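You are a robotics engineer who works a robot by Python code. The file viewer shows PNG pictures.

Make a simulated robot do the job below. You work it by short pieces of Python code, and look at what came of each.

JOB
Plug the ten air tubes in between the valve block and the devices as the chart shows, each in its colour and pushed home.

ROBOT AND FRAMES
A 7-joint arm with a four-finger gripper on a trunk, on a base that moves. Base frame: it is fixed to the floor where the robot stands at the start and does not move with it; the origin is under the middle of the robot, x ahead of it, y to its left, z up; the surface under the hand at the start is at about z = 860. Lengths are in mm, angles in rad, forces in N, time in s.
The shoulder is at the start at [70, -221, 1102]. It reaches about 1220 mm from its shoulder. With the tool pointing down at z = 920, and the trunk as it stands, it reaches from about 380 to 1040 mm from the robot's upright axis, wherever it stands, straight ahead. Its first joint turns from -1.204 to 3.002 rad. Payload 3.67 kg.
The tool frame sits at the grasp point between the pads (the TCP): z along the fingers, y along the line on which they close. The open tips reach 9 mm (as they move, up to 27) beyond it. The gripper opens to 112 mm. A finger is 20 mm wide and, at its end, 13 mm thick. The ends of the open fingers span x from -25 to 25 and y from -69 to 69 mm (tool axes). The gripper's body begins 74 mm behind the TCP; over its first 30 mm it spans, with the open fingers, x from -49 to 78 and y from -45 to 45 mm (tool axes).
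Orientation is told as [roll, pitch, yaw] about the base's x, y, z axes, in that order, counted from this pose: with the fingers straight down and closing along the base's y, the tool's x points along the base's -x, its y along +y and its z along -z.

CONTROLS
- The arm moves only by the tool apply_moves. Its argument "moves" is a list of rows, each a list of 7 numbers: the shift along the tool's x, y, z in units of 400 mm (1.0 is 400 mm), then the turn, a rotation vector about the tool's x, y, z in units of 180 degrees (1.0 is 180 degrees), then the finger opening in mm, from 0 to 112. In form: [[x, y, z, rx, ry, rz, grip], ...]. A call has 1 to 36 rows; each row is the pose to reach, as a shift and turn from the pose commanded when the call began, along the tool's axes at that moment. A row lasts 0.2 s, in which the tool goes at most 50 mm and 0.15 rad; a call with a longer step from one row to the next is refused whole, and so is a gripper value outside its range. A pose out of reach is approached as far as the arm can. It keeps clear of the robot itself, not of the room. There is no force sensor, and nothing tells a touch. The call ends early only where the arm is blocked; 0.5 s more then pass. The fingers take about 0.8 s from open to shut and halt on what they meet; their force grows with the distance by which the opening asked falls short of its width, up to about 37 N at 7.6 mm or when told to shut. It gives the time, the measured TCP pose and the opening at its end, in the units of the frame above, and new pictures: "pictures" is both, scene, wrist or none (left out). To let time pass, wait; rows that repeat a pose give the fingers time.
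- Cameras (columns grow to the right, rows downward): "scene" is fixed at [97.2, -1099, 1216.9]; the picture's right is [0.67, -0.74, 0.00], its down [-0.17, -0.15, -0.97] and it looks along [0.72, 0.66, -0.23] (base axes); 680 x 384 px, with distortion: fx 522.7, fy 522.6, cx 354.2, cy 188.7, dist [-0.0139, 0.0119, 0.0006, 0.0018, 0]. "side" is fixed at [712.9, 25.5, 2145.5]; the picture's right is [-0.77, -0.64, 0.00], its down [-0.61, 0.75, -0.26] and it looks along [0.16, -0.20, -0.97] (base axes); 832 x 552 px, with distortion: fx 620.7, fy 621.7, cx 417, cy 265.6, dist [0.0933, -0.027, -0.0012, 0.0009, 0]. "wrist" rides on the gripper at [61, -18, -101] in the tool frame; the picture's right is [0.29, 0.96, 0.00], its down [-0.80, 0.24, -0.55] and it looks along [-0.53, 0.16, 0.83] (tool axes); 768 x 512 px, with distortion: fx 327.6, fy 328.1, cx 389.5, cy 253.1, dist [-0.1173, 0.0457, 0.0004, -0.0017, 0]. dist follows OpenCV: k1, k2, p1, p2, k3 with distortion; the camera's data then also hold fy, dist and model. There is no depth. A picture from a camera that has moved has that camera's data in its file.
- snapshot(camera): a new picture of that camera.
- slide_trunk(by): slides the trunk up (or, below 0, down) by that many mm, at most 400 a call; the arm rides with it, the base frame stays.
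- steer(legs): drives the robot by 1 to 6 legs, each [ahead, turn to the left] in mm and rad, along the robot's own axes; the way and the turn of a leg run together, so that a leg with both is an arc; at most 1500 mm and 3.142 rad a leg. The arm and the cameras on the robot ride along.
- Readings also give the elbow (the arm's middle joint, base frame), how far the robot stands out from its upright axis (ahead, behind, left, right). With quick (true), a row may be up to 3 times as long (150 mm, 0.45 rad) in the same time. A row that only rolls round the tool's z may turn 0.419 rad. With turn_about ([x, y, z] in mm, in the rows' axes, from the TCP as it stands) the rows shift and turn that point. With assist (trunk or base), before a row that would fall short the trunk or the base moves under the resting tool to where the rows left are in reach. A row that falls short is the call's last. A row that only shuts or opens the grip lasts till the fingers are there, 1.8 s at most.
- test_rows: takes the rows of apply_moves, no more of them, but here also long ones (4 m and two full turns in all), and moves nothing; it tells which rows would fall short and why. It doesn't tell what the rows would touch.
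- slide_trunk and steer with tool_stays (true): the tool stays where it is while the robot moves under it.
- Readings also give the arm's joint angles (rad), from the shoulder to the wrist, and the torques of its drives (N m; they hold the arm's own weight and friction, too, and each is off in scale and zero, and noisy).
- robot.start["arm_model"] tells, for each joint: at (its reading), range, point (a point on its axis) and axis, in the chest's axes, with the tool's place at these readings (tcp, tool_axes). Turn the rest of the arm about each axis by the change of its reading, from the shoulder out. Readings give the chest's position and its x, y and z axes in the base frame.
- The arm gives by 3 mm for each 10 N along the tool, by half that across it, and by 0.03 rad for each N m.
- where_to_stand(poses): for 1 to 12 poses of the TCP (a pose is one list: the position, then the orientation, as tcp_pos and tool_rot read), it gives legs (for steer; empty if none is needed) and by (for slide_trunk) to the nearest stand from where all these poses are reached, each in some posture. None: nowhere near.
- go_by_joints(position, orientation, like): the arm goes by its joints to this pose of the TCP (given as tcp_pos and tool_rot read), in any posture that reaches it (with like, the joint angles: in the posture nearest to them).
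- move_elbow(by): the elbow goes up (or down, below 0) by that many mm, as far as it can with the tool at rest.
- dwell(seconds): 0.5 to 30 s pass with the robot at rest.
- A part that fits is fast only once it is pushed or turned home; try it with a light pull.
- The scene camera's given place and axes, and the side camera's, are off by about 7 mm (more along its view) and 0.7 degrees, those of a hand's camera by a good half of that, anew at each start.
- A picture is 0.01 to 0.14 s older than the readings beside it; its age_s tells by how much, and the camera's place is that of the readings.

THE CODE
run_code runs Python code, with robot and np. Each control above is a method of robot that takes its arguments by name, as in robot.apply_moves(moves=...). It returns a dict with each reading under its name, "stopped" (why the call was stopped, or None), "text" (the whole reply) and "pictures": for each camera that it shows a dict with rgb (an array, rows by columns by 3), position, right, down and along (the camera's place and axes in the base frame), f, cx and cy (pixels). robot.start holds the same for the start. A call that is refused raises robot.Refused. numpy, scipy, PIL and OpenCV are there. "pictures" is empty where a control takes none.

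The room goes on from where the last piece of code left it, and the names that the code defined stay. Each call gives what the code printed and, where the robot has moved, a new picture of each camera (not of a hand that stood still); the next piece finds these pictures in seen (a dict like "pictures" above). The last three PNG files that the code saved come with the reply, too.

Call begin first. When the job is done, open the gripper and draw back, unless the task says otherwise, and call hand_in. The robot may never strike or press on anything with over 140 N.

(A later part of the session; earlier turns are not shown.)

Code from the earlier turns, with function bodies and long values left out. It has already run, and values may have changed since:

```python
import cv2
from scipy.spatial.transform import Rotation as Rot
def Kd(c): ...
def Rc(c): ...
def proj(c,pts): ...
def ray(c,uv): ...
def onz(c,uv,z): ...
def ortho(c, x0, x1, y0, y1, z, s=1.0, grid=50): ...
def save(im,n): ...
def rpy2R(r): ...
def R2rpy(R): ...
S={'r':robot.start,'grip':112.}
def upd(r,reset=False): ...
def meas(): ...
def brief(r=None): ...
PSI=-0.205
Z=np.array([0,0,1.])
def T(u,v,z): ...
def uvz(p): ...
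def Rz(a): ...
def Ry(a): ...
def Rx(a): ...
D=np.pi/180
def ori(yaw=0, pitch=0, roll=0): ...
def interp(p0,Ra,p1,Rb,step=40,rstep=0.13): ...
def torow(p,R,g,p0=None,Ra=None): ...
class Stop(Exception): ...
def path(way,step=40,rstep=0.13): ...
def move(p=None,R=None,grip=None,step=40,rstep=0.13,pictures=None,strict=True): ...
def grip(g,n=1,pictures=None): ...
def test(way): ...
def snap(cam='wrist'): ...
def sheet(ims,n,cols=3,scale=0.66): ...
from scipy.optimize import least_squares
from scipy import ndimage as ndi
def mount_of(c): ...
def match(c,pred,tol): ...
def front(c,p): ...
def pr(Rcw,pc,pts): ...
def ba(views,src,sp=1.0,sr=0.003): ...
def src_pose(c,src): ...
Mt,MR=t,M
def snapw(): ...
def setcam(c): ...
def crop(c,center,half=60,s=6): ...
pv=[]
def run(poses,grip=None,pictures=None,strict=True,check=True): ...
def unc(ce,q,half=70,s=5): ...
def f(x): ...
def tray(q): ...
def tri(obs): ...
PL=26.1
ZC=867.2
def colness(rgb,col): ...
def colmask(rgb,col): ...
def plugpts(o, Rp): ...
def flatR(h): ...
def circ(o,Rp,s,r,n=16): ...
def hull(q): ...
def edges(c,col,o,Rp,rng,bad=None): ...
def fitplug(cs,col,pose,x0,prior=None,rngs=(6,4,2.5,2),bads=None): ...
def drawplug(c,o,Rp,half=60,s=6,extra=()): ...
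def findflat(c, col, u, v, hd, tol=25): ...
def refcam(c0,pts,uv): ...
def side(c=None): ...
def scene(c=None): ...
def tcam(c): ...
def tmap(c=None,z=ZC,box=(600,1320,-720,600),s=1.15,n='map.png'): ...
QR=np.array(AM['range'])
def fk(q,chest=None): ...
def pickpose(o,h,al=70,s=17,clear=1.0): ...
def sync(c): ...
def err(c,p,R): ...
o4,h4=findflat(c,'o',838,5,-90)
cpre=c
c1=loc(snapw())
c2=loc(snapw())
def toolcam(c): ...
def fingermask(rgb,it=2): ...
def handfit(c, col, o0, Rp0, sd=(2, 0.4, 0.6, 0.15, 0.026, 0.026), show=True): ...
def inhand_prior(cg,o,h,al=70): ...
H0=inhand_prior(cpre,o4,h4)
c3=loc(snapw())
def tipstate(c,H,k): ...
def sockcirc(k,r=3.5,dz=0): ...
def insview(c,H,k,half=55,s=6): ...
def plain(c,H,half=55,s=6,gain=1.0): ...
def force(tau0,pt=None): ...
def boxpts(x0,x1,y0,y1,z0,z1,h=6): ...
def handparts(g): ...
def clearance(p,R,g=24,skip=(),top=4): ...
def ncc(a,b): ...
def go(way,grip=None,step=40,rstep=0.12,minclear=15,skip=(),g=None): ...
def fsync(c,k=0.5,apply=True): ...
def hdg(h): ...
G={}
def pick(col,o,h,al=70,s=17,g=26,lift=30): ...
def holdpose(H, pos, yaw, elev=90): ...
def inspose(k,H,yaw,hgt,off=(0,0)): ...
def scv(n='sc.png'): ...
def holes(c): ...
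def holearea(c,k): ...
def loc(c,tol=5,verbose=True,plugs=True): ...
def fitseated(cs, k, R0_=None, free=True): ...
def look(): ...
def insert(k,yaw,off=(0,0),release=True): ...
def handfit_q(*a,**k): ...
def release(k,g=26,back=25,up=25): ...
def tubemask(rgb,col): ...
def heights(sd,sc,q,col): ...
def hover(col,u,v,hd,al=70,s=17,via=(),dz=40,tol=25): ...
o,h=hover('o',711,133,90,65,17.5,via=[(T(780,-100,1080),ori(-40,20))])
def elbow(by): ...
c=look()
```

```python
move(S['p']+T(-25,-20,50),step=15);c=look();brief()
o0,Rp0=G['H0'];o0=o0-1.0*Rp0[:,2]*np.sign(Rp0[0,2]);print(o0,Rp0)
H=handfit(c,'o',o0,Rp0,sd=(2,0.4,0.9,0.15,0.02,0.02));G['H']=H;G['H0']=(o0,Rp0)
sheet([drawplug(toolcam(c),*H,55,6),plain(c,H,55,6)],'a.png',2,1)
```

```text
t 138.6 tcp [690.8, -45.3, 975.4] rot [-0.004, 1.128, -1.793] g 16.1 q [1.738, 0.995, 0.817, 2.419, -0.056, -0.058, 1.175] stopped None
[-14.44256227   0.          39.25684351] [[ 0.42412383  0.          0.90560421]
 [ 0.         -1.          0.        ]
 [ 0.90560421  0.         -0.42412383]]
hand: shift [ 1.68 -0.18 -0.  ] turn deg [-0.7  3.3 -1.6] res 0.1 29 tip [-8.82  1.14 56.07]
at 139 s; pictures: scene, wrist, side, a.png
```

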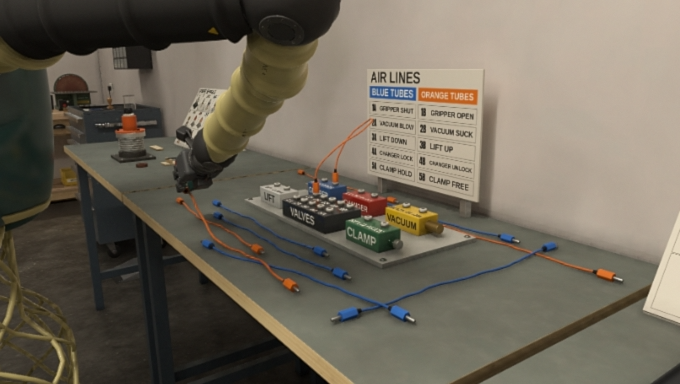

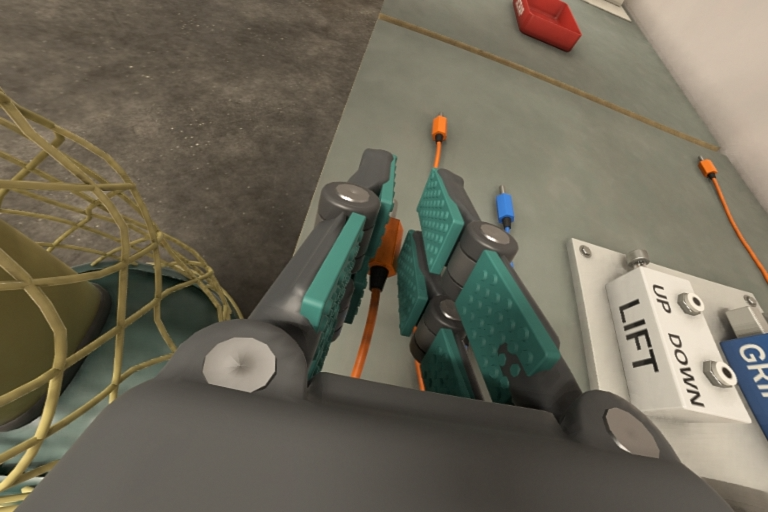

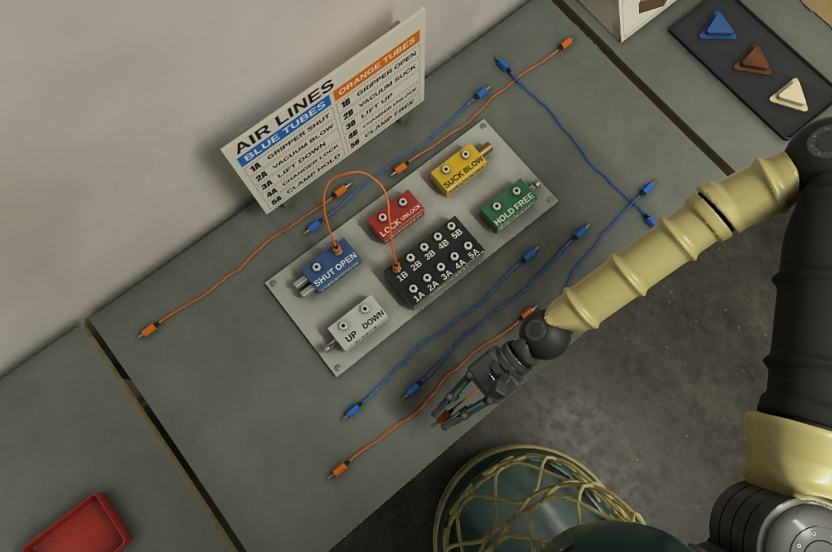

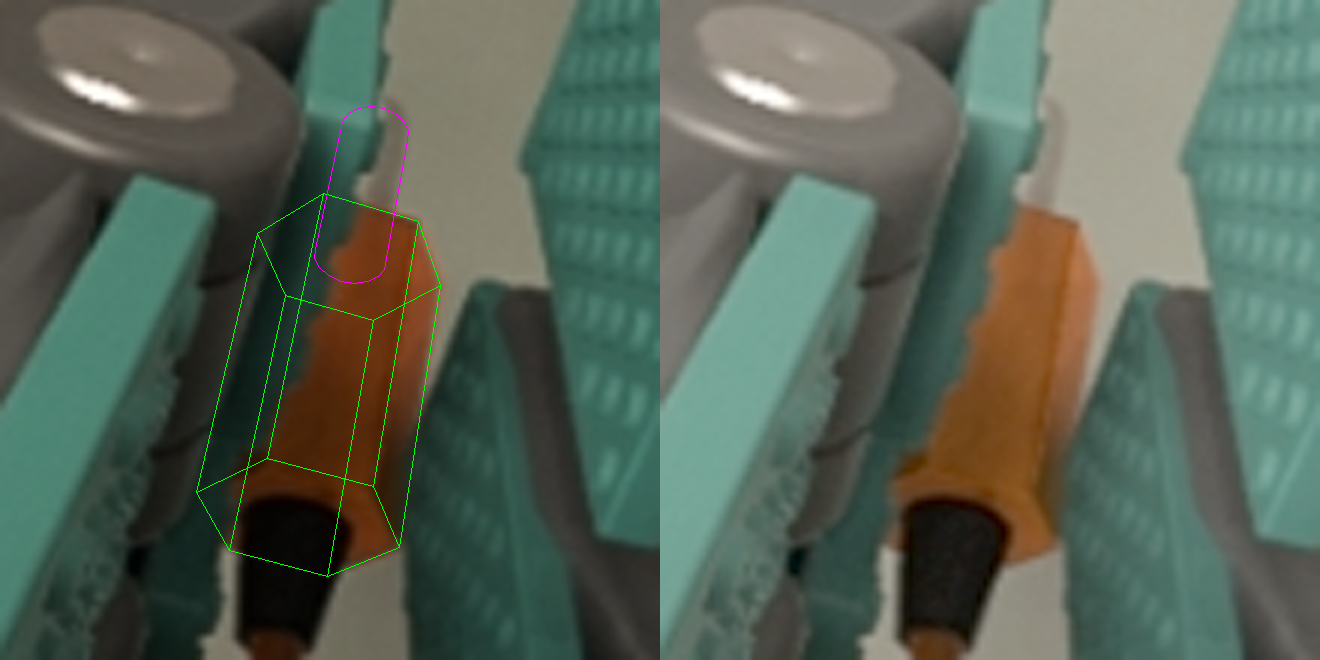

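```python
GEO=dict(rb0=4.4,rb1=3.0,Lb=11.,Lp=16.)
def allpts(o,Rp,g=None):
    g=g or GEO
    return np.r_[plugpts(o,Rp),circ(o,Rp,-PL,g['rb0'],20),circ(o,Rp,-PL-g['Lb'],g['rb1'],20),circ(o,Rp,0,3,20),circ(o,Rp,g['Lp']-0.9,3,20),circ(o,Rp,g['Lp'],2.1,20)]
def edges2(c,col,o,Rp,rng,bad=None,g=None):
    out=[e+(1.0,) for e in edges(c,col,o,Rp,rng,bad)]
    q=proj(c,allpts(o,Rp,g));Y=cv2.cvtColor(c['rgb'],cv2.COLOR_RGB2GRAY).astype('f4');Y=np.sqrt(Y+8)
    body=cv2.convexHull(q[:12].astype('f4'));ts=np.arange(-rng-1.5,rng+1.51,0.25)
    cp=np.array(c['position']);seeback=(cp-o+PL*Rp[:,0])@Rp[:,0]<0;seefront=(cp-o)@Rp[:,0]>0
    tube=cv2.convexHull(proj(c,np.r_[circ(o,Rp,-PL-11,2.4),circ(o,Rp,-PL-20,2.6)]).astype('f4'))
    for part,idx in(('boot',np.arange(12,52)),('pin',np.arange(52,112))):
        h=idx[hull(q[idx])];cen=q[idx].mean(0)
        for i,j in zip(h,np.roll(h,-1)):
            e=q[j]-q[i];L=np.linalg.norm(e)
            if L<0.3: continue
            n=np.array([e[1],-e[0]])/L
            if n@(q[i]-cen)<0:n=-n
            m=max(1,int(L/1.5))
            for t in(np.arange(m)+.5)/m:
                p=q[i]+e*t
                if not(6<p[0]<Y.shape[1]-6 and 6<p[1]<Y.shape[0]-6): continue
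                inb=cv2.pointPolygonTest(body,tuple(map(float,p)),True)>-1.5
                if inb and not(seeback if part=='boot' else seefront): continue
                if bad is not None and bad[int(round(p[1])),int(round(p[0]))]: continue
                if part=='boot' and cv2.pointPolygonTest(tube,tuple(map(float,p)),False)>=0: continue
                pr_=ndi.map_coordinates(Y,(p+np.outer(ts,n))[:,::-1].T,order=1)
                gr=pr_[6:]-pr_[:-6]
                if part=='pin': gr=abs(gr)
                k=gr.argmax()
                if k==0 or k==len(gr)-1 or gr[k]<(0.7 if part=='boot' else 0.45): continue
                w=np.clip(gr[max(k-4,0):k+5]-0.6*gr[k],0,None);tt=(w*ts[3:-3][max(k-4,0):k+5]).sum()/w.sum()
                out.append((i,j,t,p+n*tt,n,np.sqrt(min(1,L/m/1.2))*(1 if part=='boot' else 0.8)))
    return out
def fit2(cs,col,pose,x0,prior=None,rngs=(3,2,1.5,1.5),bads=None,geo=lambda x:None):
    x=np.array(x0,float)
    for rng in rngs:
        E=[edges2(c,col,*pose(x,i),rng,None if bads is None else bads[i],geo(x)) for i,c in enumerate(cs)]
        if sum(map(len,E))<6: print('few edges');return x,9,0,E
        A=[[np.array([e[k] for e in Ee]) for k in range(6)] if Ee else None for Ee in E]
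        def f(x,pp=True):
            res=[]
            for ci,(c,a) in enumerate(zip(cs,A)):
                if a is None: continue
                q=proj(c,allpts(*pose(x,ci),geo(x)));i,j,t,p,n,w=a;t=t[:,None]
                res.append((((1-t)*q[i]+t*q[j]-p)*n).sum(1)/0.4*w)
            if prior is not None and pp: res.append(prior(x))
            return np.concatenate(res)
        npr=0 if prior is None else len(prior(x))
        def loss(z):
            r=np.array([np.log1p(z),1/(1+z),-1/(1+z)**2])
            if npr: r[0,-npr:]=z[-npr:];r[1,-npr:]=1;r[2,-npr:]=0
            return r
        s=least_squares(f,x,loss=loss,x_scale='jac');x=s.x
    rr=f(x,False)*.4
    return x,np.median(abs(rr)),len(rr),E
cc=pv+[cpre];oh=[findflat(c,'o',736,-155,-90) for c in pv]+[(o4,h4)]
pose=lambda x,i:(oh[i][0]+np.r_[x[4+3*i:6+3*i],0],flatR(oh[i][1]+x[6+3*i]))
x,e,n,E=fit2(cc,'o',pose,[4.4,3,11,16]+[0]*15,geo=lambda x:dict(zip(['rb0','rb1','Lb','Lp'],x[:4])),bads=[fingermask(c['rgb'],1) for c in cc]);print(x.round(2),e,n)
GEO=dict(zip(['rb0','rb1','Lb','Lp'],x[:4]))
def drawplug(c,o,Rp,half=60,s=6,extra=(),E=()):
    ce=proj(c,o-8*Rp[:,0])[0];im,(x0,y0,s)=crop(c,ce,half,s);im=(255*(im/255.)**0.75).astype('u1')
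    tf=lambda q:((q-[x0,y0]+.5)*s-.5).round().astype(np.int32)
    q=tf(proj(c,allpts(o,Rp)))
    for k in range(6):
        for a,b in[(k,(k+1)%6),(k+6,(k+1)%6+6),(k,k+6)]: cv2.line(im,tuple(map(int,q[a])),tuple(map(int,q[b])),(0,255,0),1)
    for sl in(slice(12,52),slice(52,112)): cv2.polylines(im,[cv2.convexHull(q[sl])],True,(255,0,255),1)
    for e in extra: cv2.polylines(im,[tf(proj(c,e))],True,(255,255,0),1)
    for e in E: cv2.circle(im,tuple(map(int,tf(e[3]))),2,(0,255,255),-1)
    return im
def handfit(c,col,o0,Rp0,sd=(2,0.4,0.6,0.1,0.026,0.02)):
    sd=np.array(sd)
    def pose(x,i=0):
        Rp=Rp0@Rot.from_rotvec([0,x[4],x[5]]).as_matrix()@Rx(x[3]);g=o0-19*Rp0[:,0]+Rp0@x[:3]
        return g+19*Rp[:,0],Rp
    x,e,n,E=fit2([toolcam(c)],col,pose,np.zeros(6),lambda x:x/sd*1.5,bads=[fingermask(c['rgb'],1)]);G['E']=E[0]
    o,Rp=pose(x);print('hand: shift',x[:3].round(2),'turn deg',(x[3:]/D).round(1),'res',round(e,2),n,'tip',(o+16*Rp[:,0]).round(2))
    return o,Rp
Ha=handfit(c1,'o',*H0);ia=drawplug(toolcam(c1),*Ha,55,6,E=G['E']);handfit(c2,'o',*H0);handfit(c3,'o',*H0)
H=handfit(c,'o',o0,Rp0,sd=(2,0.4,0.9,0.1,0.026,0.02));G['H']=H
sheet([ia,drawplug(toolcam(c),*H,55,6,E=G['E'])],'a.png',2,1)
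```

```text
plug front [ 733.4 -167.1  867.2] heading -90.5 res 0.17 97
plug front [ 733.9 -167.5  867.2] heading -90.5 res 0.27 113
plug front [ 733.9 -167.2  867.2] heading -90.6 res 0.11 114
plug front [ 733.8 -167.1  867.2] heading -90.7 res 0.15 101
[ 4.32  2.92  9.83 15.65  0.06 -0.02  0.    0.03  0.03  0.    0.03 -0.06
  0.    0.05 -0.02  0.    0.17 -0.14  0.02] 0.15737082132405428 738
hand: shift [ 0.45 -0.22 -0.36] turn deg [-2.5  0.4 -0.1] res 0.19 77 tip [-9.73  0.26 54.79]
hand: shift [ 0.5  -0.16 -0.37] turn deg [-1.   0.6  0.5] res 0.24 77 tip [-9.87 -0.16 54.89]
hand: shift [ 0.42 -0.12 -0.49] turn deg [-1.2  0.7  0.6] res 0.19 92 tip [-10.06  -0.25  54.87]
hand: shift [ 1.81 -0.18 -0.66] turn deg [-0.3  0.1 -1. ] res 0.17 91 tip [-7.52  0.77 55.67]
at 139 s; pictures: a.png
```

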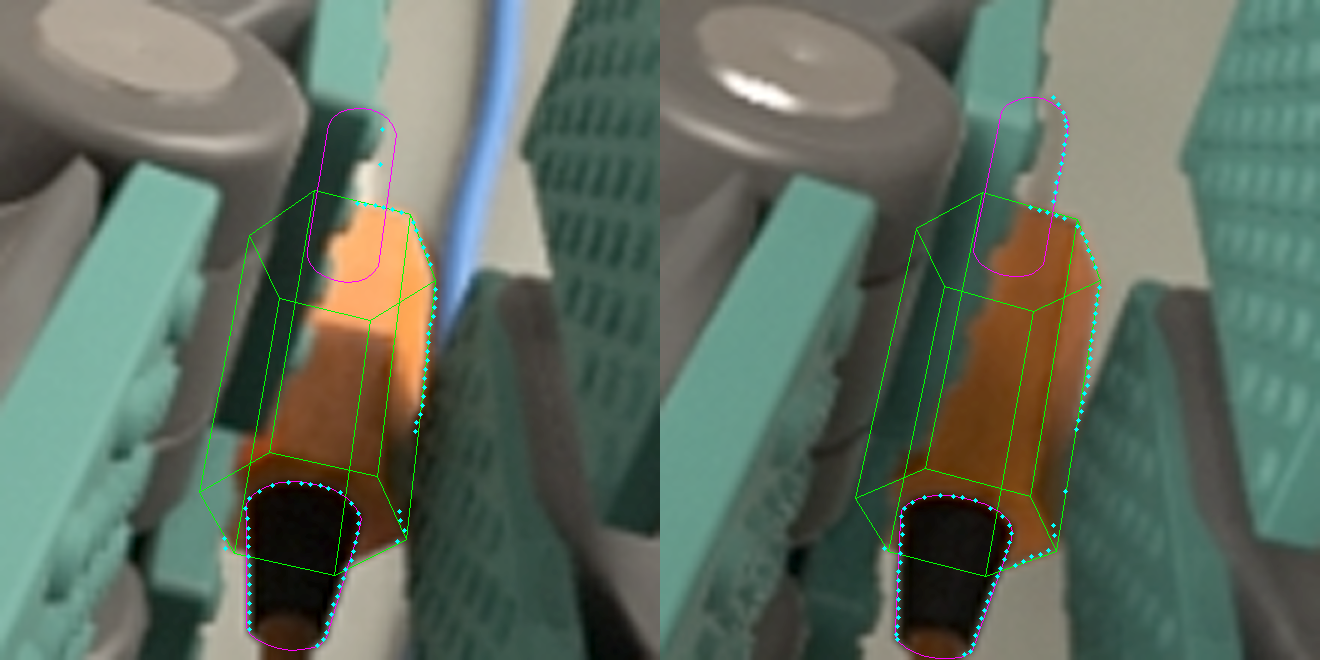

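```python
def unbias(H):
    o,Rp=H;v=o-Mt;return o-0.4*v/np.linalg.norm(v),Rp
G['H']=H=unbias(H)
def pick(col,o,h,al=70,s=17,g=26,lift=30,clear=1.0):
    ims=[]
    for dz,st in((15,15),(5,5)):
        p,R=pickpose(o,h,al,s,clear);move(p+[0,0,dz],R,grip=g,step=st);c=look()
        m=uvz(o-13*flatR(h)[:,0]);o,h=findflat(c,col,m[0],m[1],hdg(h),tol=10);print(' err',err(c,p+[0,0,dz],R));fsync(c,0.6)
        if dz==15: tau0=np.array(S['r']['joint torques'])
    p,R=pickpose(o,h,al,s,clear)
    move(p,R,step=3);c=look();F=force(tau0);print(' err',err(c,p,R),'F',F)
    if c['n']<3 and F[2]<3:
        c['p']=(c['p']+S['p'])/2;setcam(c)
    m=uvz(o-13*flatR(h)[:,0]);o,h=findflat(c,col,m[0],m[1],hdg(h),tol=10)
    H0=inhand_prior(c,o,h);ims.append(drawplug(c,o,flatR(h),55,5))
    grip(0);print('width',S['r']['gripper_width'])
    move(S['p']+[0,0,lift],step=10);c=look();print('width',S['r']['gripper_width'])
    H=handfit(c,col,*H0);ims+=[drawplug(toolcam(c),*H,55,5,E=G['E']),plain(c,H,55,5)]
    G.update(col=col,H0=H0,H=unbias(H),al=al,c=c);sheet(ims,'a.png',3,1)
def carry(k,yaw,via,hgt=25,minclear=10):
    H=G['H'];print('final clear',clearance(*inspose(k,H,yaw,-16),16,skip=[k],top=3))
    go([holdpose(H,T(*w[:3]),*w[3:]) for w in via]+[inspose(k,H,yaw,hgt)],step=25,rstep=0.1,minclear=minclear);brief();print('elbow',uvz(S['r']['elbow']).round())
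    c=look();print(tipstate(c,H,k),c['n']);H3=handfit(c,G['col'],*G['H0']);print('was',(H[0]+16*H[1][:,0]).round(2))
    scv();sheet([drawplug(toolcam(c),*H3,55,5,E=G['E']),plain(c,H,55,5)],'b.png',2,1);G['H3']=unbias(H3);return c
c=carry('4B',0,[(760,100,980,-90,45),(830,0,990,-60,80),(930,-90,990,-15,90)])
```

```text
final clear [(2.4, 'finger', '4A'), (5.1, 'finger', 'valve'), (6.6, 'finger', '5A')]
t 147.1 tcp [896.7, -297.0, 991.4] rot [-0.024, -0.437, -0.199] g 16.1 q [2.367, 0.457, 0.297, 2.154, 1.129, 0.513, -1.403] stopped None
elbow [ 667. -321. 1588.]
(array([-0.02641516, -0.87260264, 25.29790232]), array([-0.02, -0.22])) 10
hand: shift [ 1.75 -0.15 -0.32] turn deg [-0.6 -1.2 -1. ] res 0.21 78 tip [-6.54  0.79 55.14]
was [-7.34  0.72 55.32]
at 147 s; pictures: scene, wrist, side, sc.png, b.png
```

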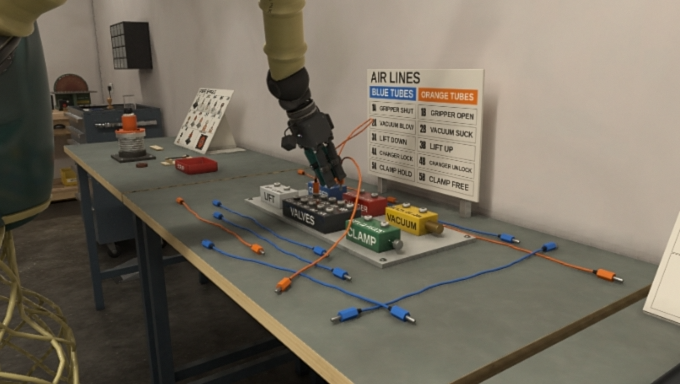

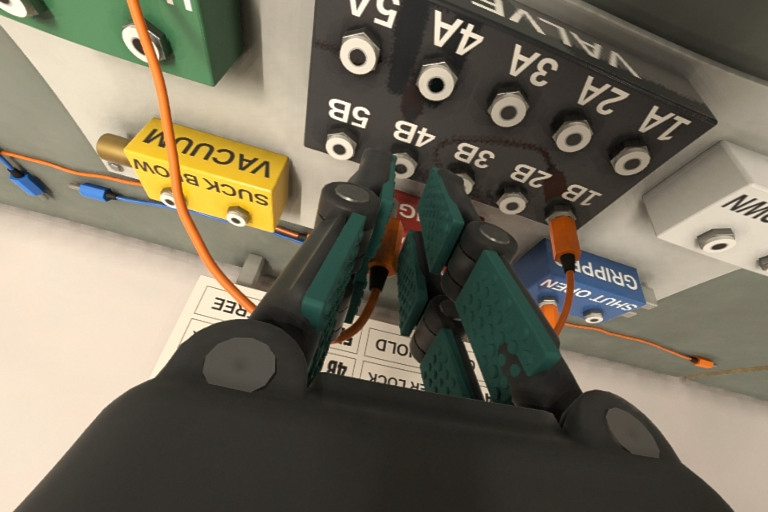

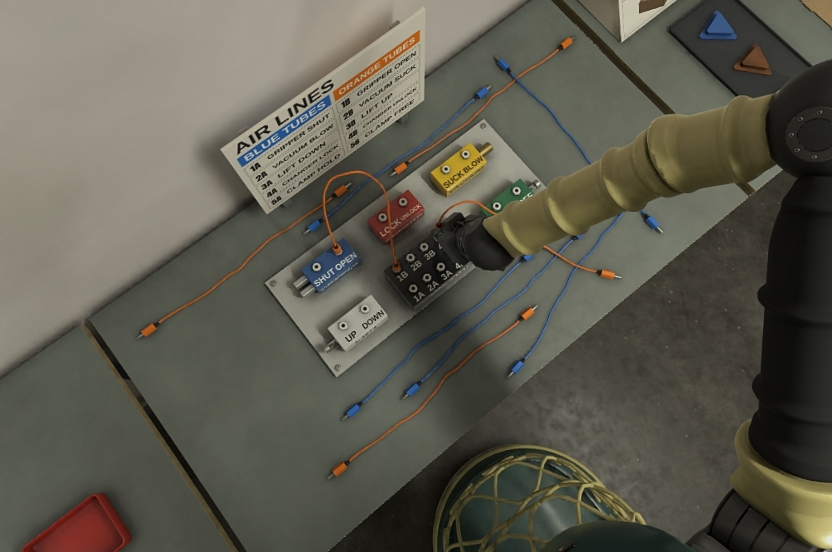

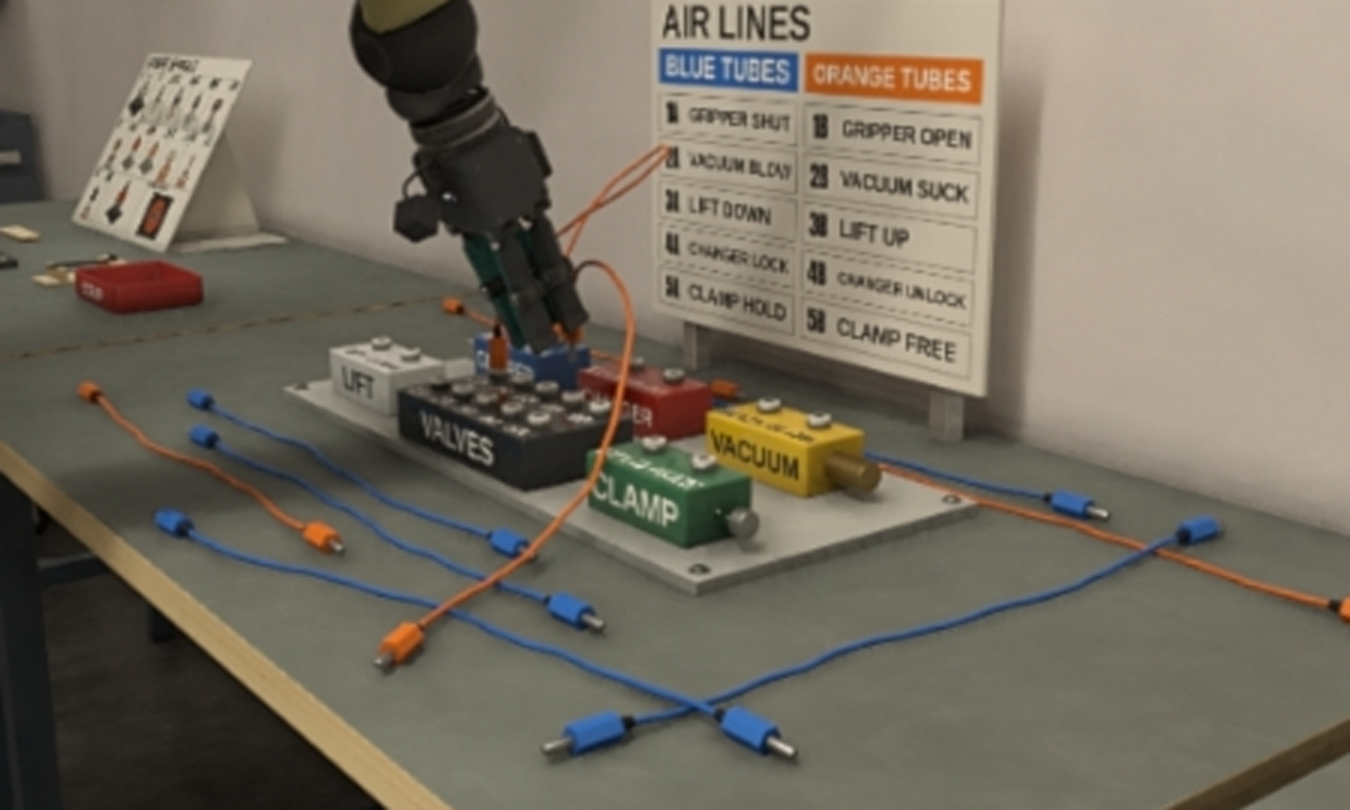

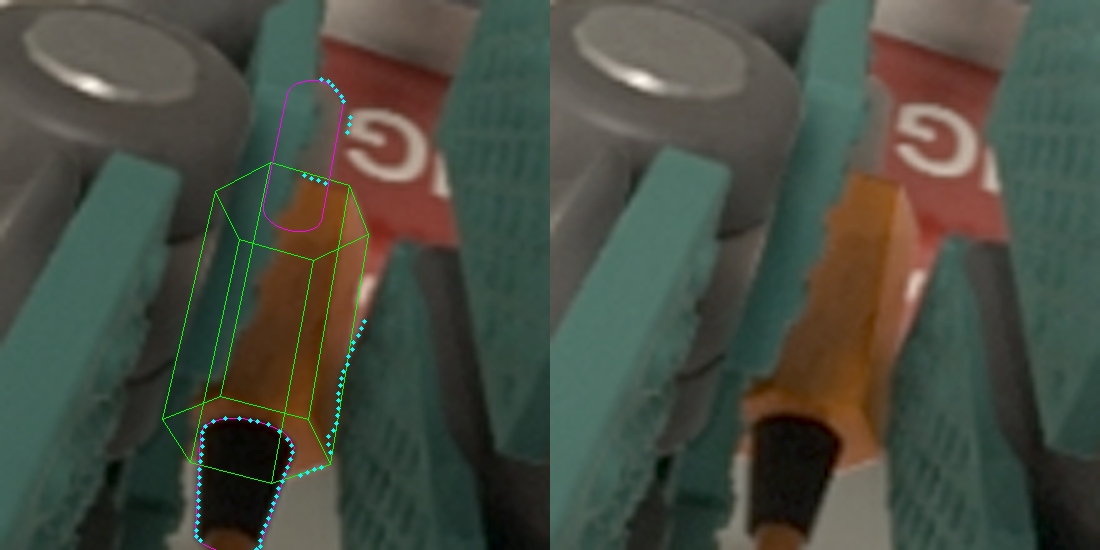

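```python
ok=insert('4B',0)
if ok:
    c=release('4B');go([(S['p']+G['x']*70+60*Z,None),(T(740,50,1120),ori(0,0))]);brief();tmap();scv()
```

```text
above [ 1.78 -0.76  4.13] [-0.07 -0.14] 8
above [ 0.82 -0.46  4.02] [-0.11 -0.18] 8
above [-0.24 -0.25  4.12] [0.04 0.13] 8
-4 tip [ 0.56 -0.07 -3.21] refit [ 1.14  0.25 -3.33] F [-1.1 -3.5  2.6] w 16.1 n 7 slip [-0.35  0.19  0.29]
-9 tip [ 0.29  0.05 -7.91] refit [ 1.01  0.33 -8.09] F [ 0.8 -5.6  3.7] w 16.1 n 7 slip [-0.41  0.22  0.39]
-20 tip [ -0.2    0.21 -15.03] refit [  1.03   0.29 -15.22] F [ 0.8 -3.9  9.5] w 16.1 n 7 slip [-0.69  0.11  0.55]
-24 tip [ -0.14   0.2  -16.27] refit [  1.16   0.24 -16.4 ] F [ 1.1 -4.6 14.7] w 16.1 n 7 slip [-0.74  0.07  0.52]
-12.5 tip [ -0.28   0.21 -16.3 ] refit [  0.86   0.2  -16.55] F [ 3.   0.7 -9.7] w 16.1 n 7 slip [-0.64  0.06  0.57]
4B HOME
4B seated: offset [-0.02  0.02  0.13] roll 20.8 res 0.12 51
t 161.8 tcp [734.4, -100.0, 1120.8] rot [-0.004, -0.006, -0.207] g 25.4 q [2.557, 0.394, 0.674, 2.337, 2.149, 0.798, -1.857] stopped None
at 162 s; pictures: scene, wrist, side, a.png, map.png, sc.png
```

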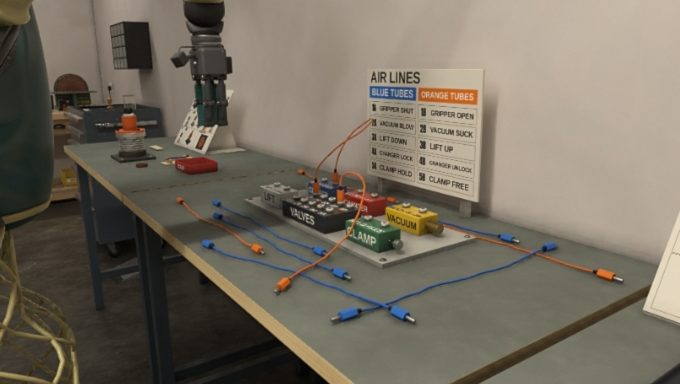

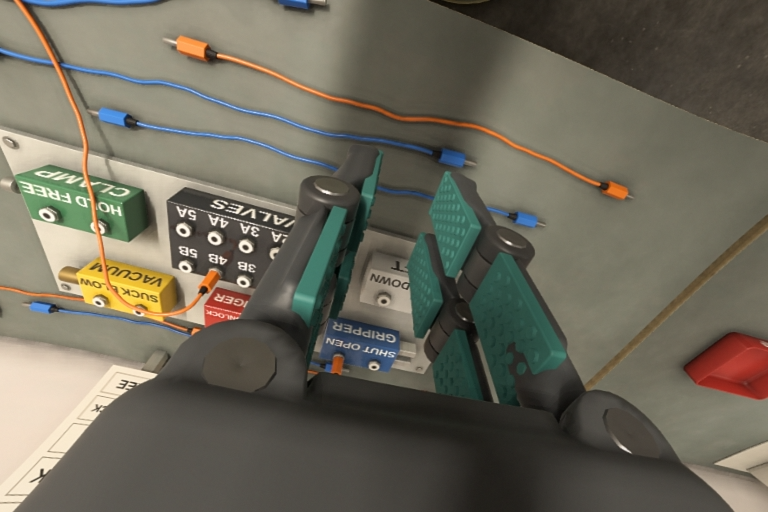

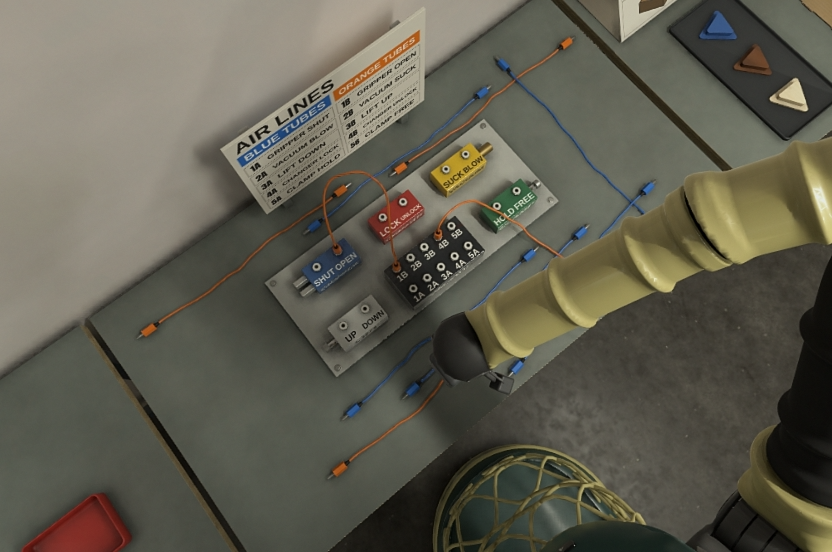

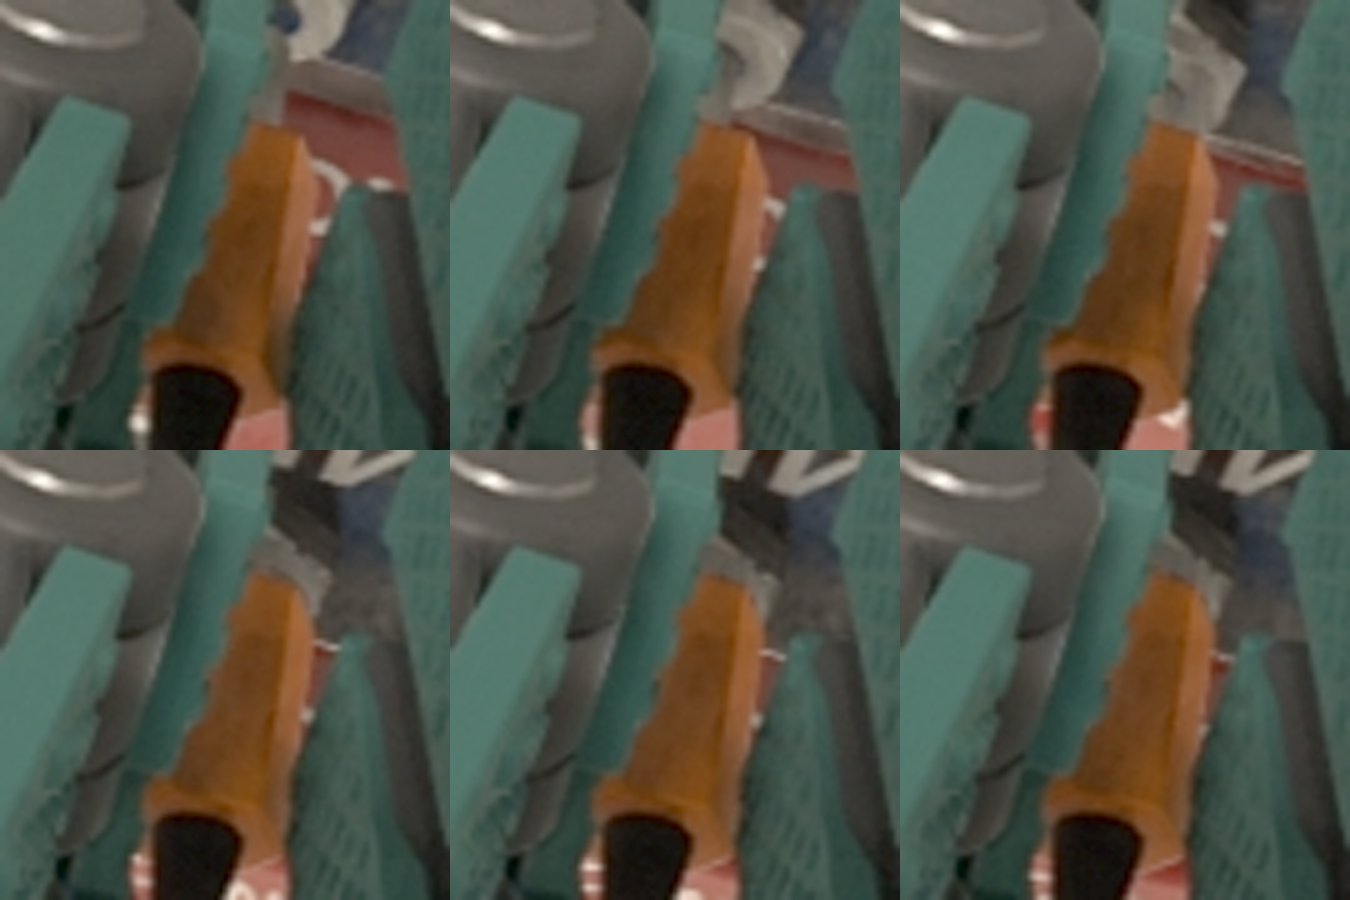

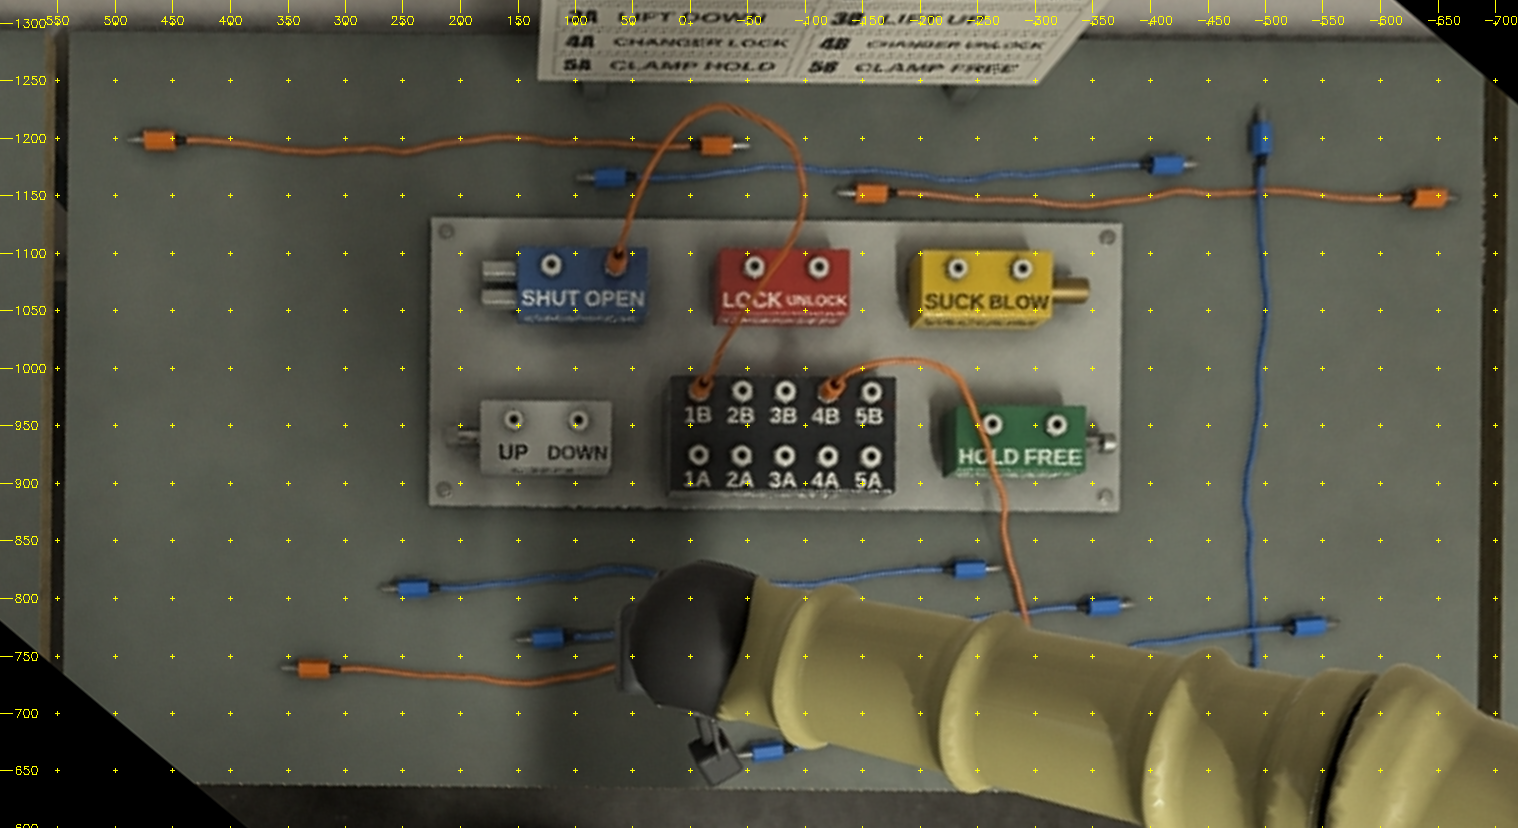

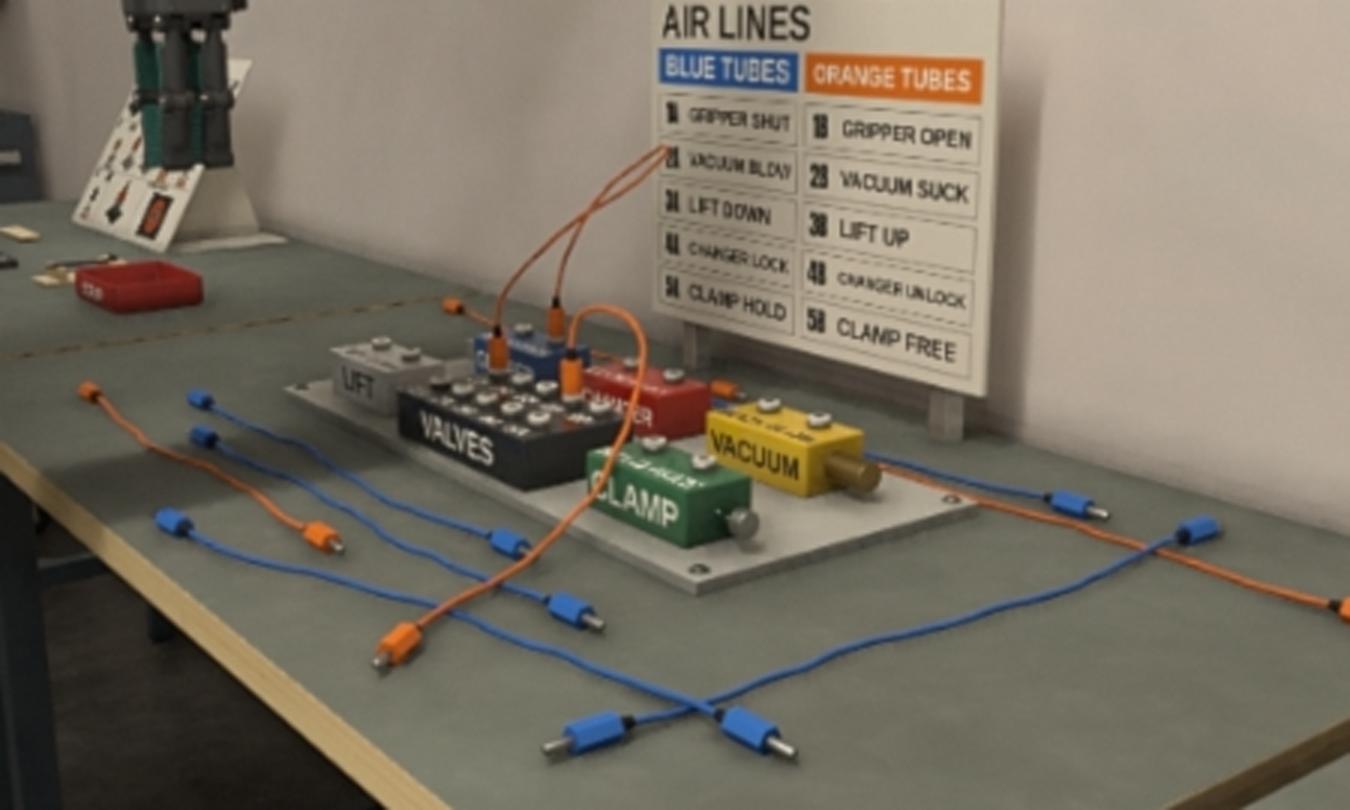

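```python
def byjoints(p,R,like):
    r=robot.go_by_joints(position=[float(x) for x in p],orientation=[float(x) for x in R2rpy(R)],like=[float(x) for x in like]);upd(r);S['p'],S['R']=np.array(p),np.array(R);brief();print('elbow',uvz(r['elbow']).round())
    if r['stopped']: upd(r,True);raise Stop()
def ik(p,R,q0,chest=None,it=100):
    q=np.array(q0,float)
    for i in range(it):
        pp,Rr,pts,axs=fk(q,chest);e=np.r_[(p-pp)/300,Rot.from_matrix(R@Rr.T).as_rotvec()]
        J=np.r_[np.cross(axs,pp-pts).T/300,axs.T];dq=J.T@np.linalg.solve(J@J.T+1e-3*np.eye(6),e)
        q=np.clip(q+dq*min(1,0.3/abs(dq).max()),QR[:,0]+.03,QR[:,1]-.03)
        if np.linalg.norm(e)<1e-4: break
    return q,np.linalg.norm(e)
def blobs(col,c=None):
    s=1.5;box=(600,1300,-720,560);im=ortho(tcam(c or side()),*box,ZC,s,0)
    m=cv2.morphologyEx(tubemask(im,col).astype('u1'),cv2.MORPH_OPEN,cv2.getStructuringElement(cv2.MORPH_ELLIPSE,(14,14)));lab,n=ndi.label(m)
    for i in range(1,n+1):
        r_,c_=np.nonzero(lab==i);xy=np.c_[box[1]-r_/s,box[3]-c_/s]
        if len(xy)>1800: continue
        w,vv=np.linalg.eigh(np.cov(xy.T));print(col,xy.mean(0).round(),'axis',round(np.arctan2(vv[1,1],vv[0,1])/D%180),len(xy))
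byjoints(T(780,50,1130),ori(0,0),[2.6,0.0,0.3,2.2,-0.3,-0.6,0.5])
blobs('o');tmap()
```

```text
Traceback (most recent call last):
  File "code40", line 20, in <module>
    byjoints(T(780,50,1130),ori(0,0),[2.6,0.0,0.3,2.2,-0.3,-0.6,0.5])
    ~~~~~~~~^^^^^^^^^^^^^^^^^^^^^^^^^^^^^^^^^^^^^^^^^^^^^^^^^^^^^^^^^
  File "code40", line 3, in byjoints
    r=robot.go_by_joints(position=[float(x) for x in p],orientation=[float(x) for x in R2rpy(R)],like=[float(x) for x in like]);upd(r);S['p'],S['R']=np.array(p),np.array(R);brief();print('elbow',uvz(r['elbow']).round())
Refused: it found no way there; nothing moved
at 162 s; pictures: scene, wrist, side
```

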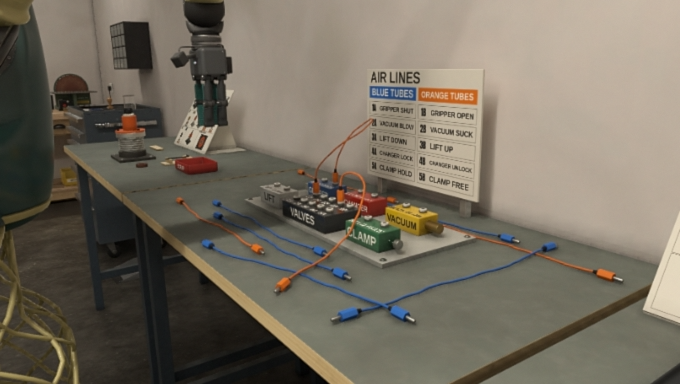

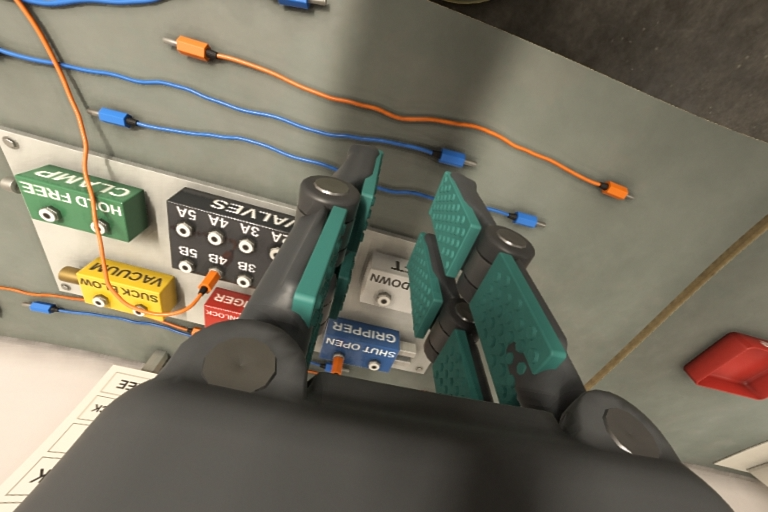

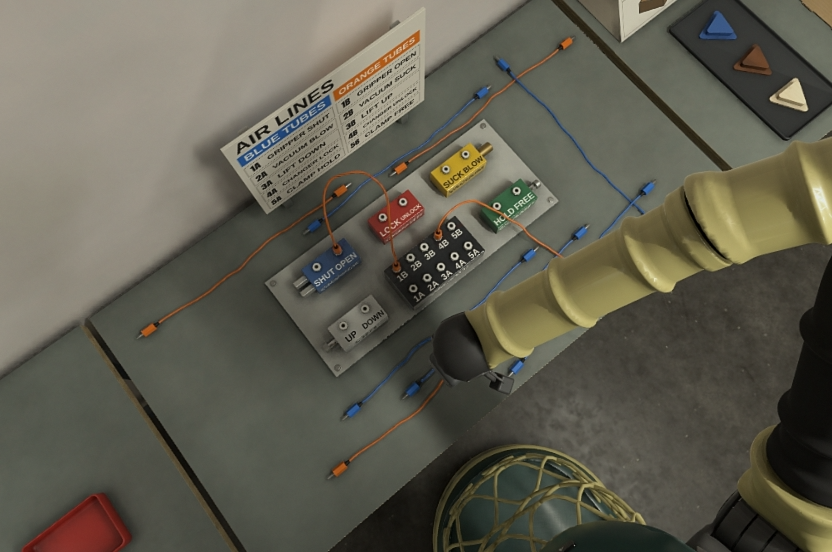

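```python
def qnow(): return np.array(S['r']['joint angles'])
def jpath(qa,qb,n=12):
    out=[]
    for t in np.linspace(0,1,n):
        p,R,_,_=fk(qa+(qb-qa)*t);out.append((uvz(p).round().tolist(),clearance(p,R,S['grip'],top=1)[0]))
    return out
q=qnow();qa=q.copy();qa[5]=0.25;qb=qa+[0,0,0,0,-np.pi,-0.5,np.pi]
print(jpath(q,qa,4));print(jpath(qa,qb,7))
for qq in(qa,qb):
    p,R,_,_=fk(qq);byjoints(p,R,qq)
c=look();fsync(c,1)
blobs('o');tmap()
```

```text
[([738.0, 51.0, 1121.0], (223.3, 'finger', 'valve')), ([750.0, 90.0, 1124.0], (222.3, 'finger', 'valve')), ([761.0, 127.0, 1135.0], (227.2, 'finger', 'lift')), ([771.0, 162.0, 1153.0], (236.2, 'finger', 'lift'))]
[([771.0, 162.0, 1153.0], (236.2, 'finger', 'lift')), ([794.0, 175.0, 1167.0], (240.9, 'finger', 'lift')), ([796.0, 193.0, 1181.0], (253.5, 'finger', 'lift')), ([783.0, 204.0, 1187.0], (263.1, 'finger', 'lift')), ([766.0, 202.0, 1181.0], (263.0, 'finger', 'lift')), ([759.0, 186.0, 1167.0], (252.6, 'finger', 'lift')), ([771.0, 162.0, 1153.0], (236.2, 'finger', 'lift'))]
t 163.2 tcp [786.9, 2.1, 1153.4] rot [0.527, -0.15, -0.248] g 25.4 q [2.525, 0.429, 0.71, 2.339, 2.044, 0.29, -1.761] stopped None
elbow [ 616. -295. 1652.]
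t 169.1 tcp [787.4, 2.4, 1153.4] rot [0.528, -0.152, -0.248] g 25.4 q [2.553, 0.396, 0.675, 2.339, -1.023, -0.248, 1.314] stopped None
elbow [ 605. -280. 1664.]
o [1198.  461.] axis 88 1048
o [1194.  -23.] axis 92 951
o [1152. -158.] axis 93 1061
o [1148. -643.] axis 98 1115
o [1090.   65.] axis 179 177
o [ 979. -122.] axis 76 316
o [738. 327.] axis 88 933
at 169 s; pictures: scene, wrist, side, map.png
```

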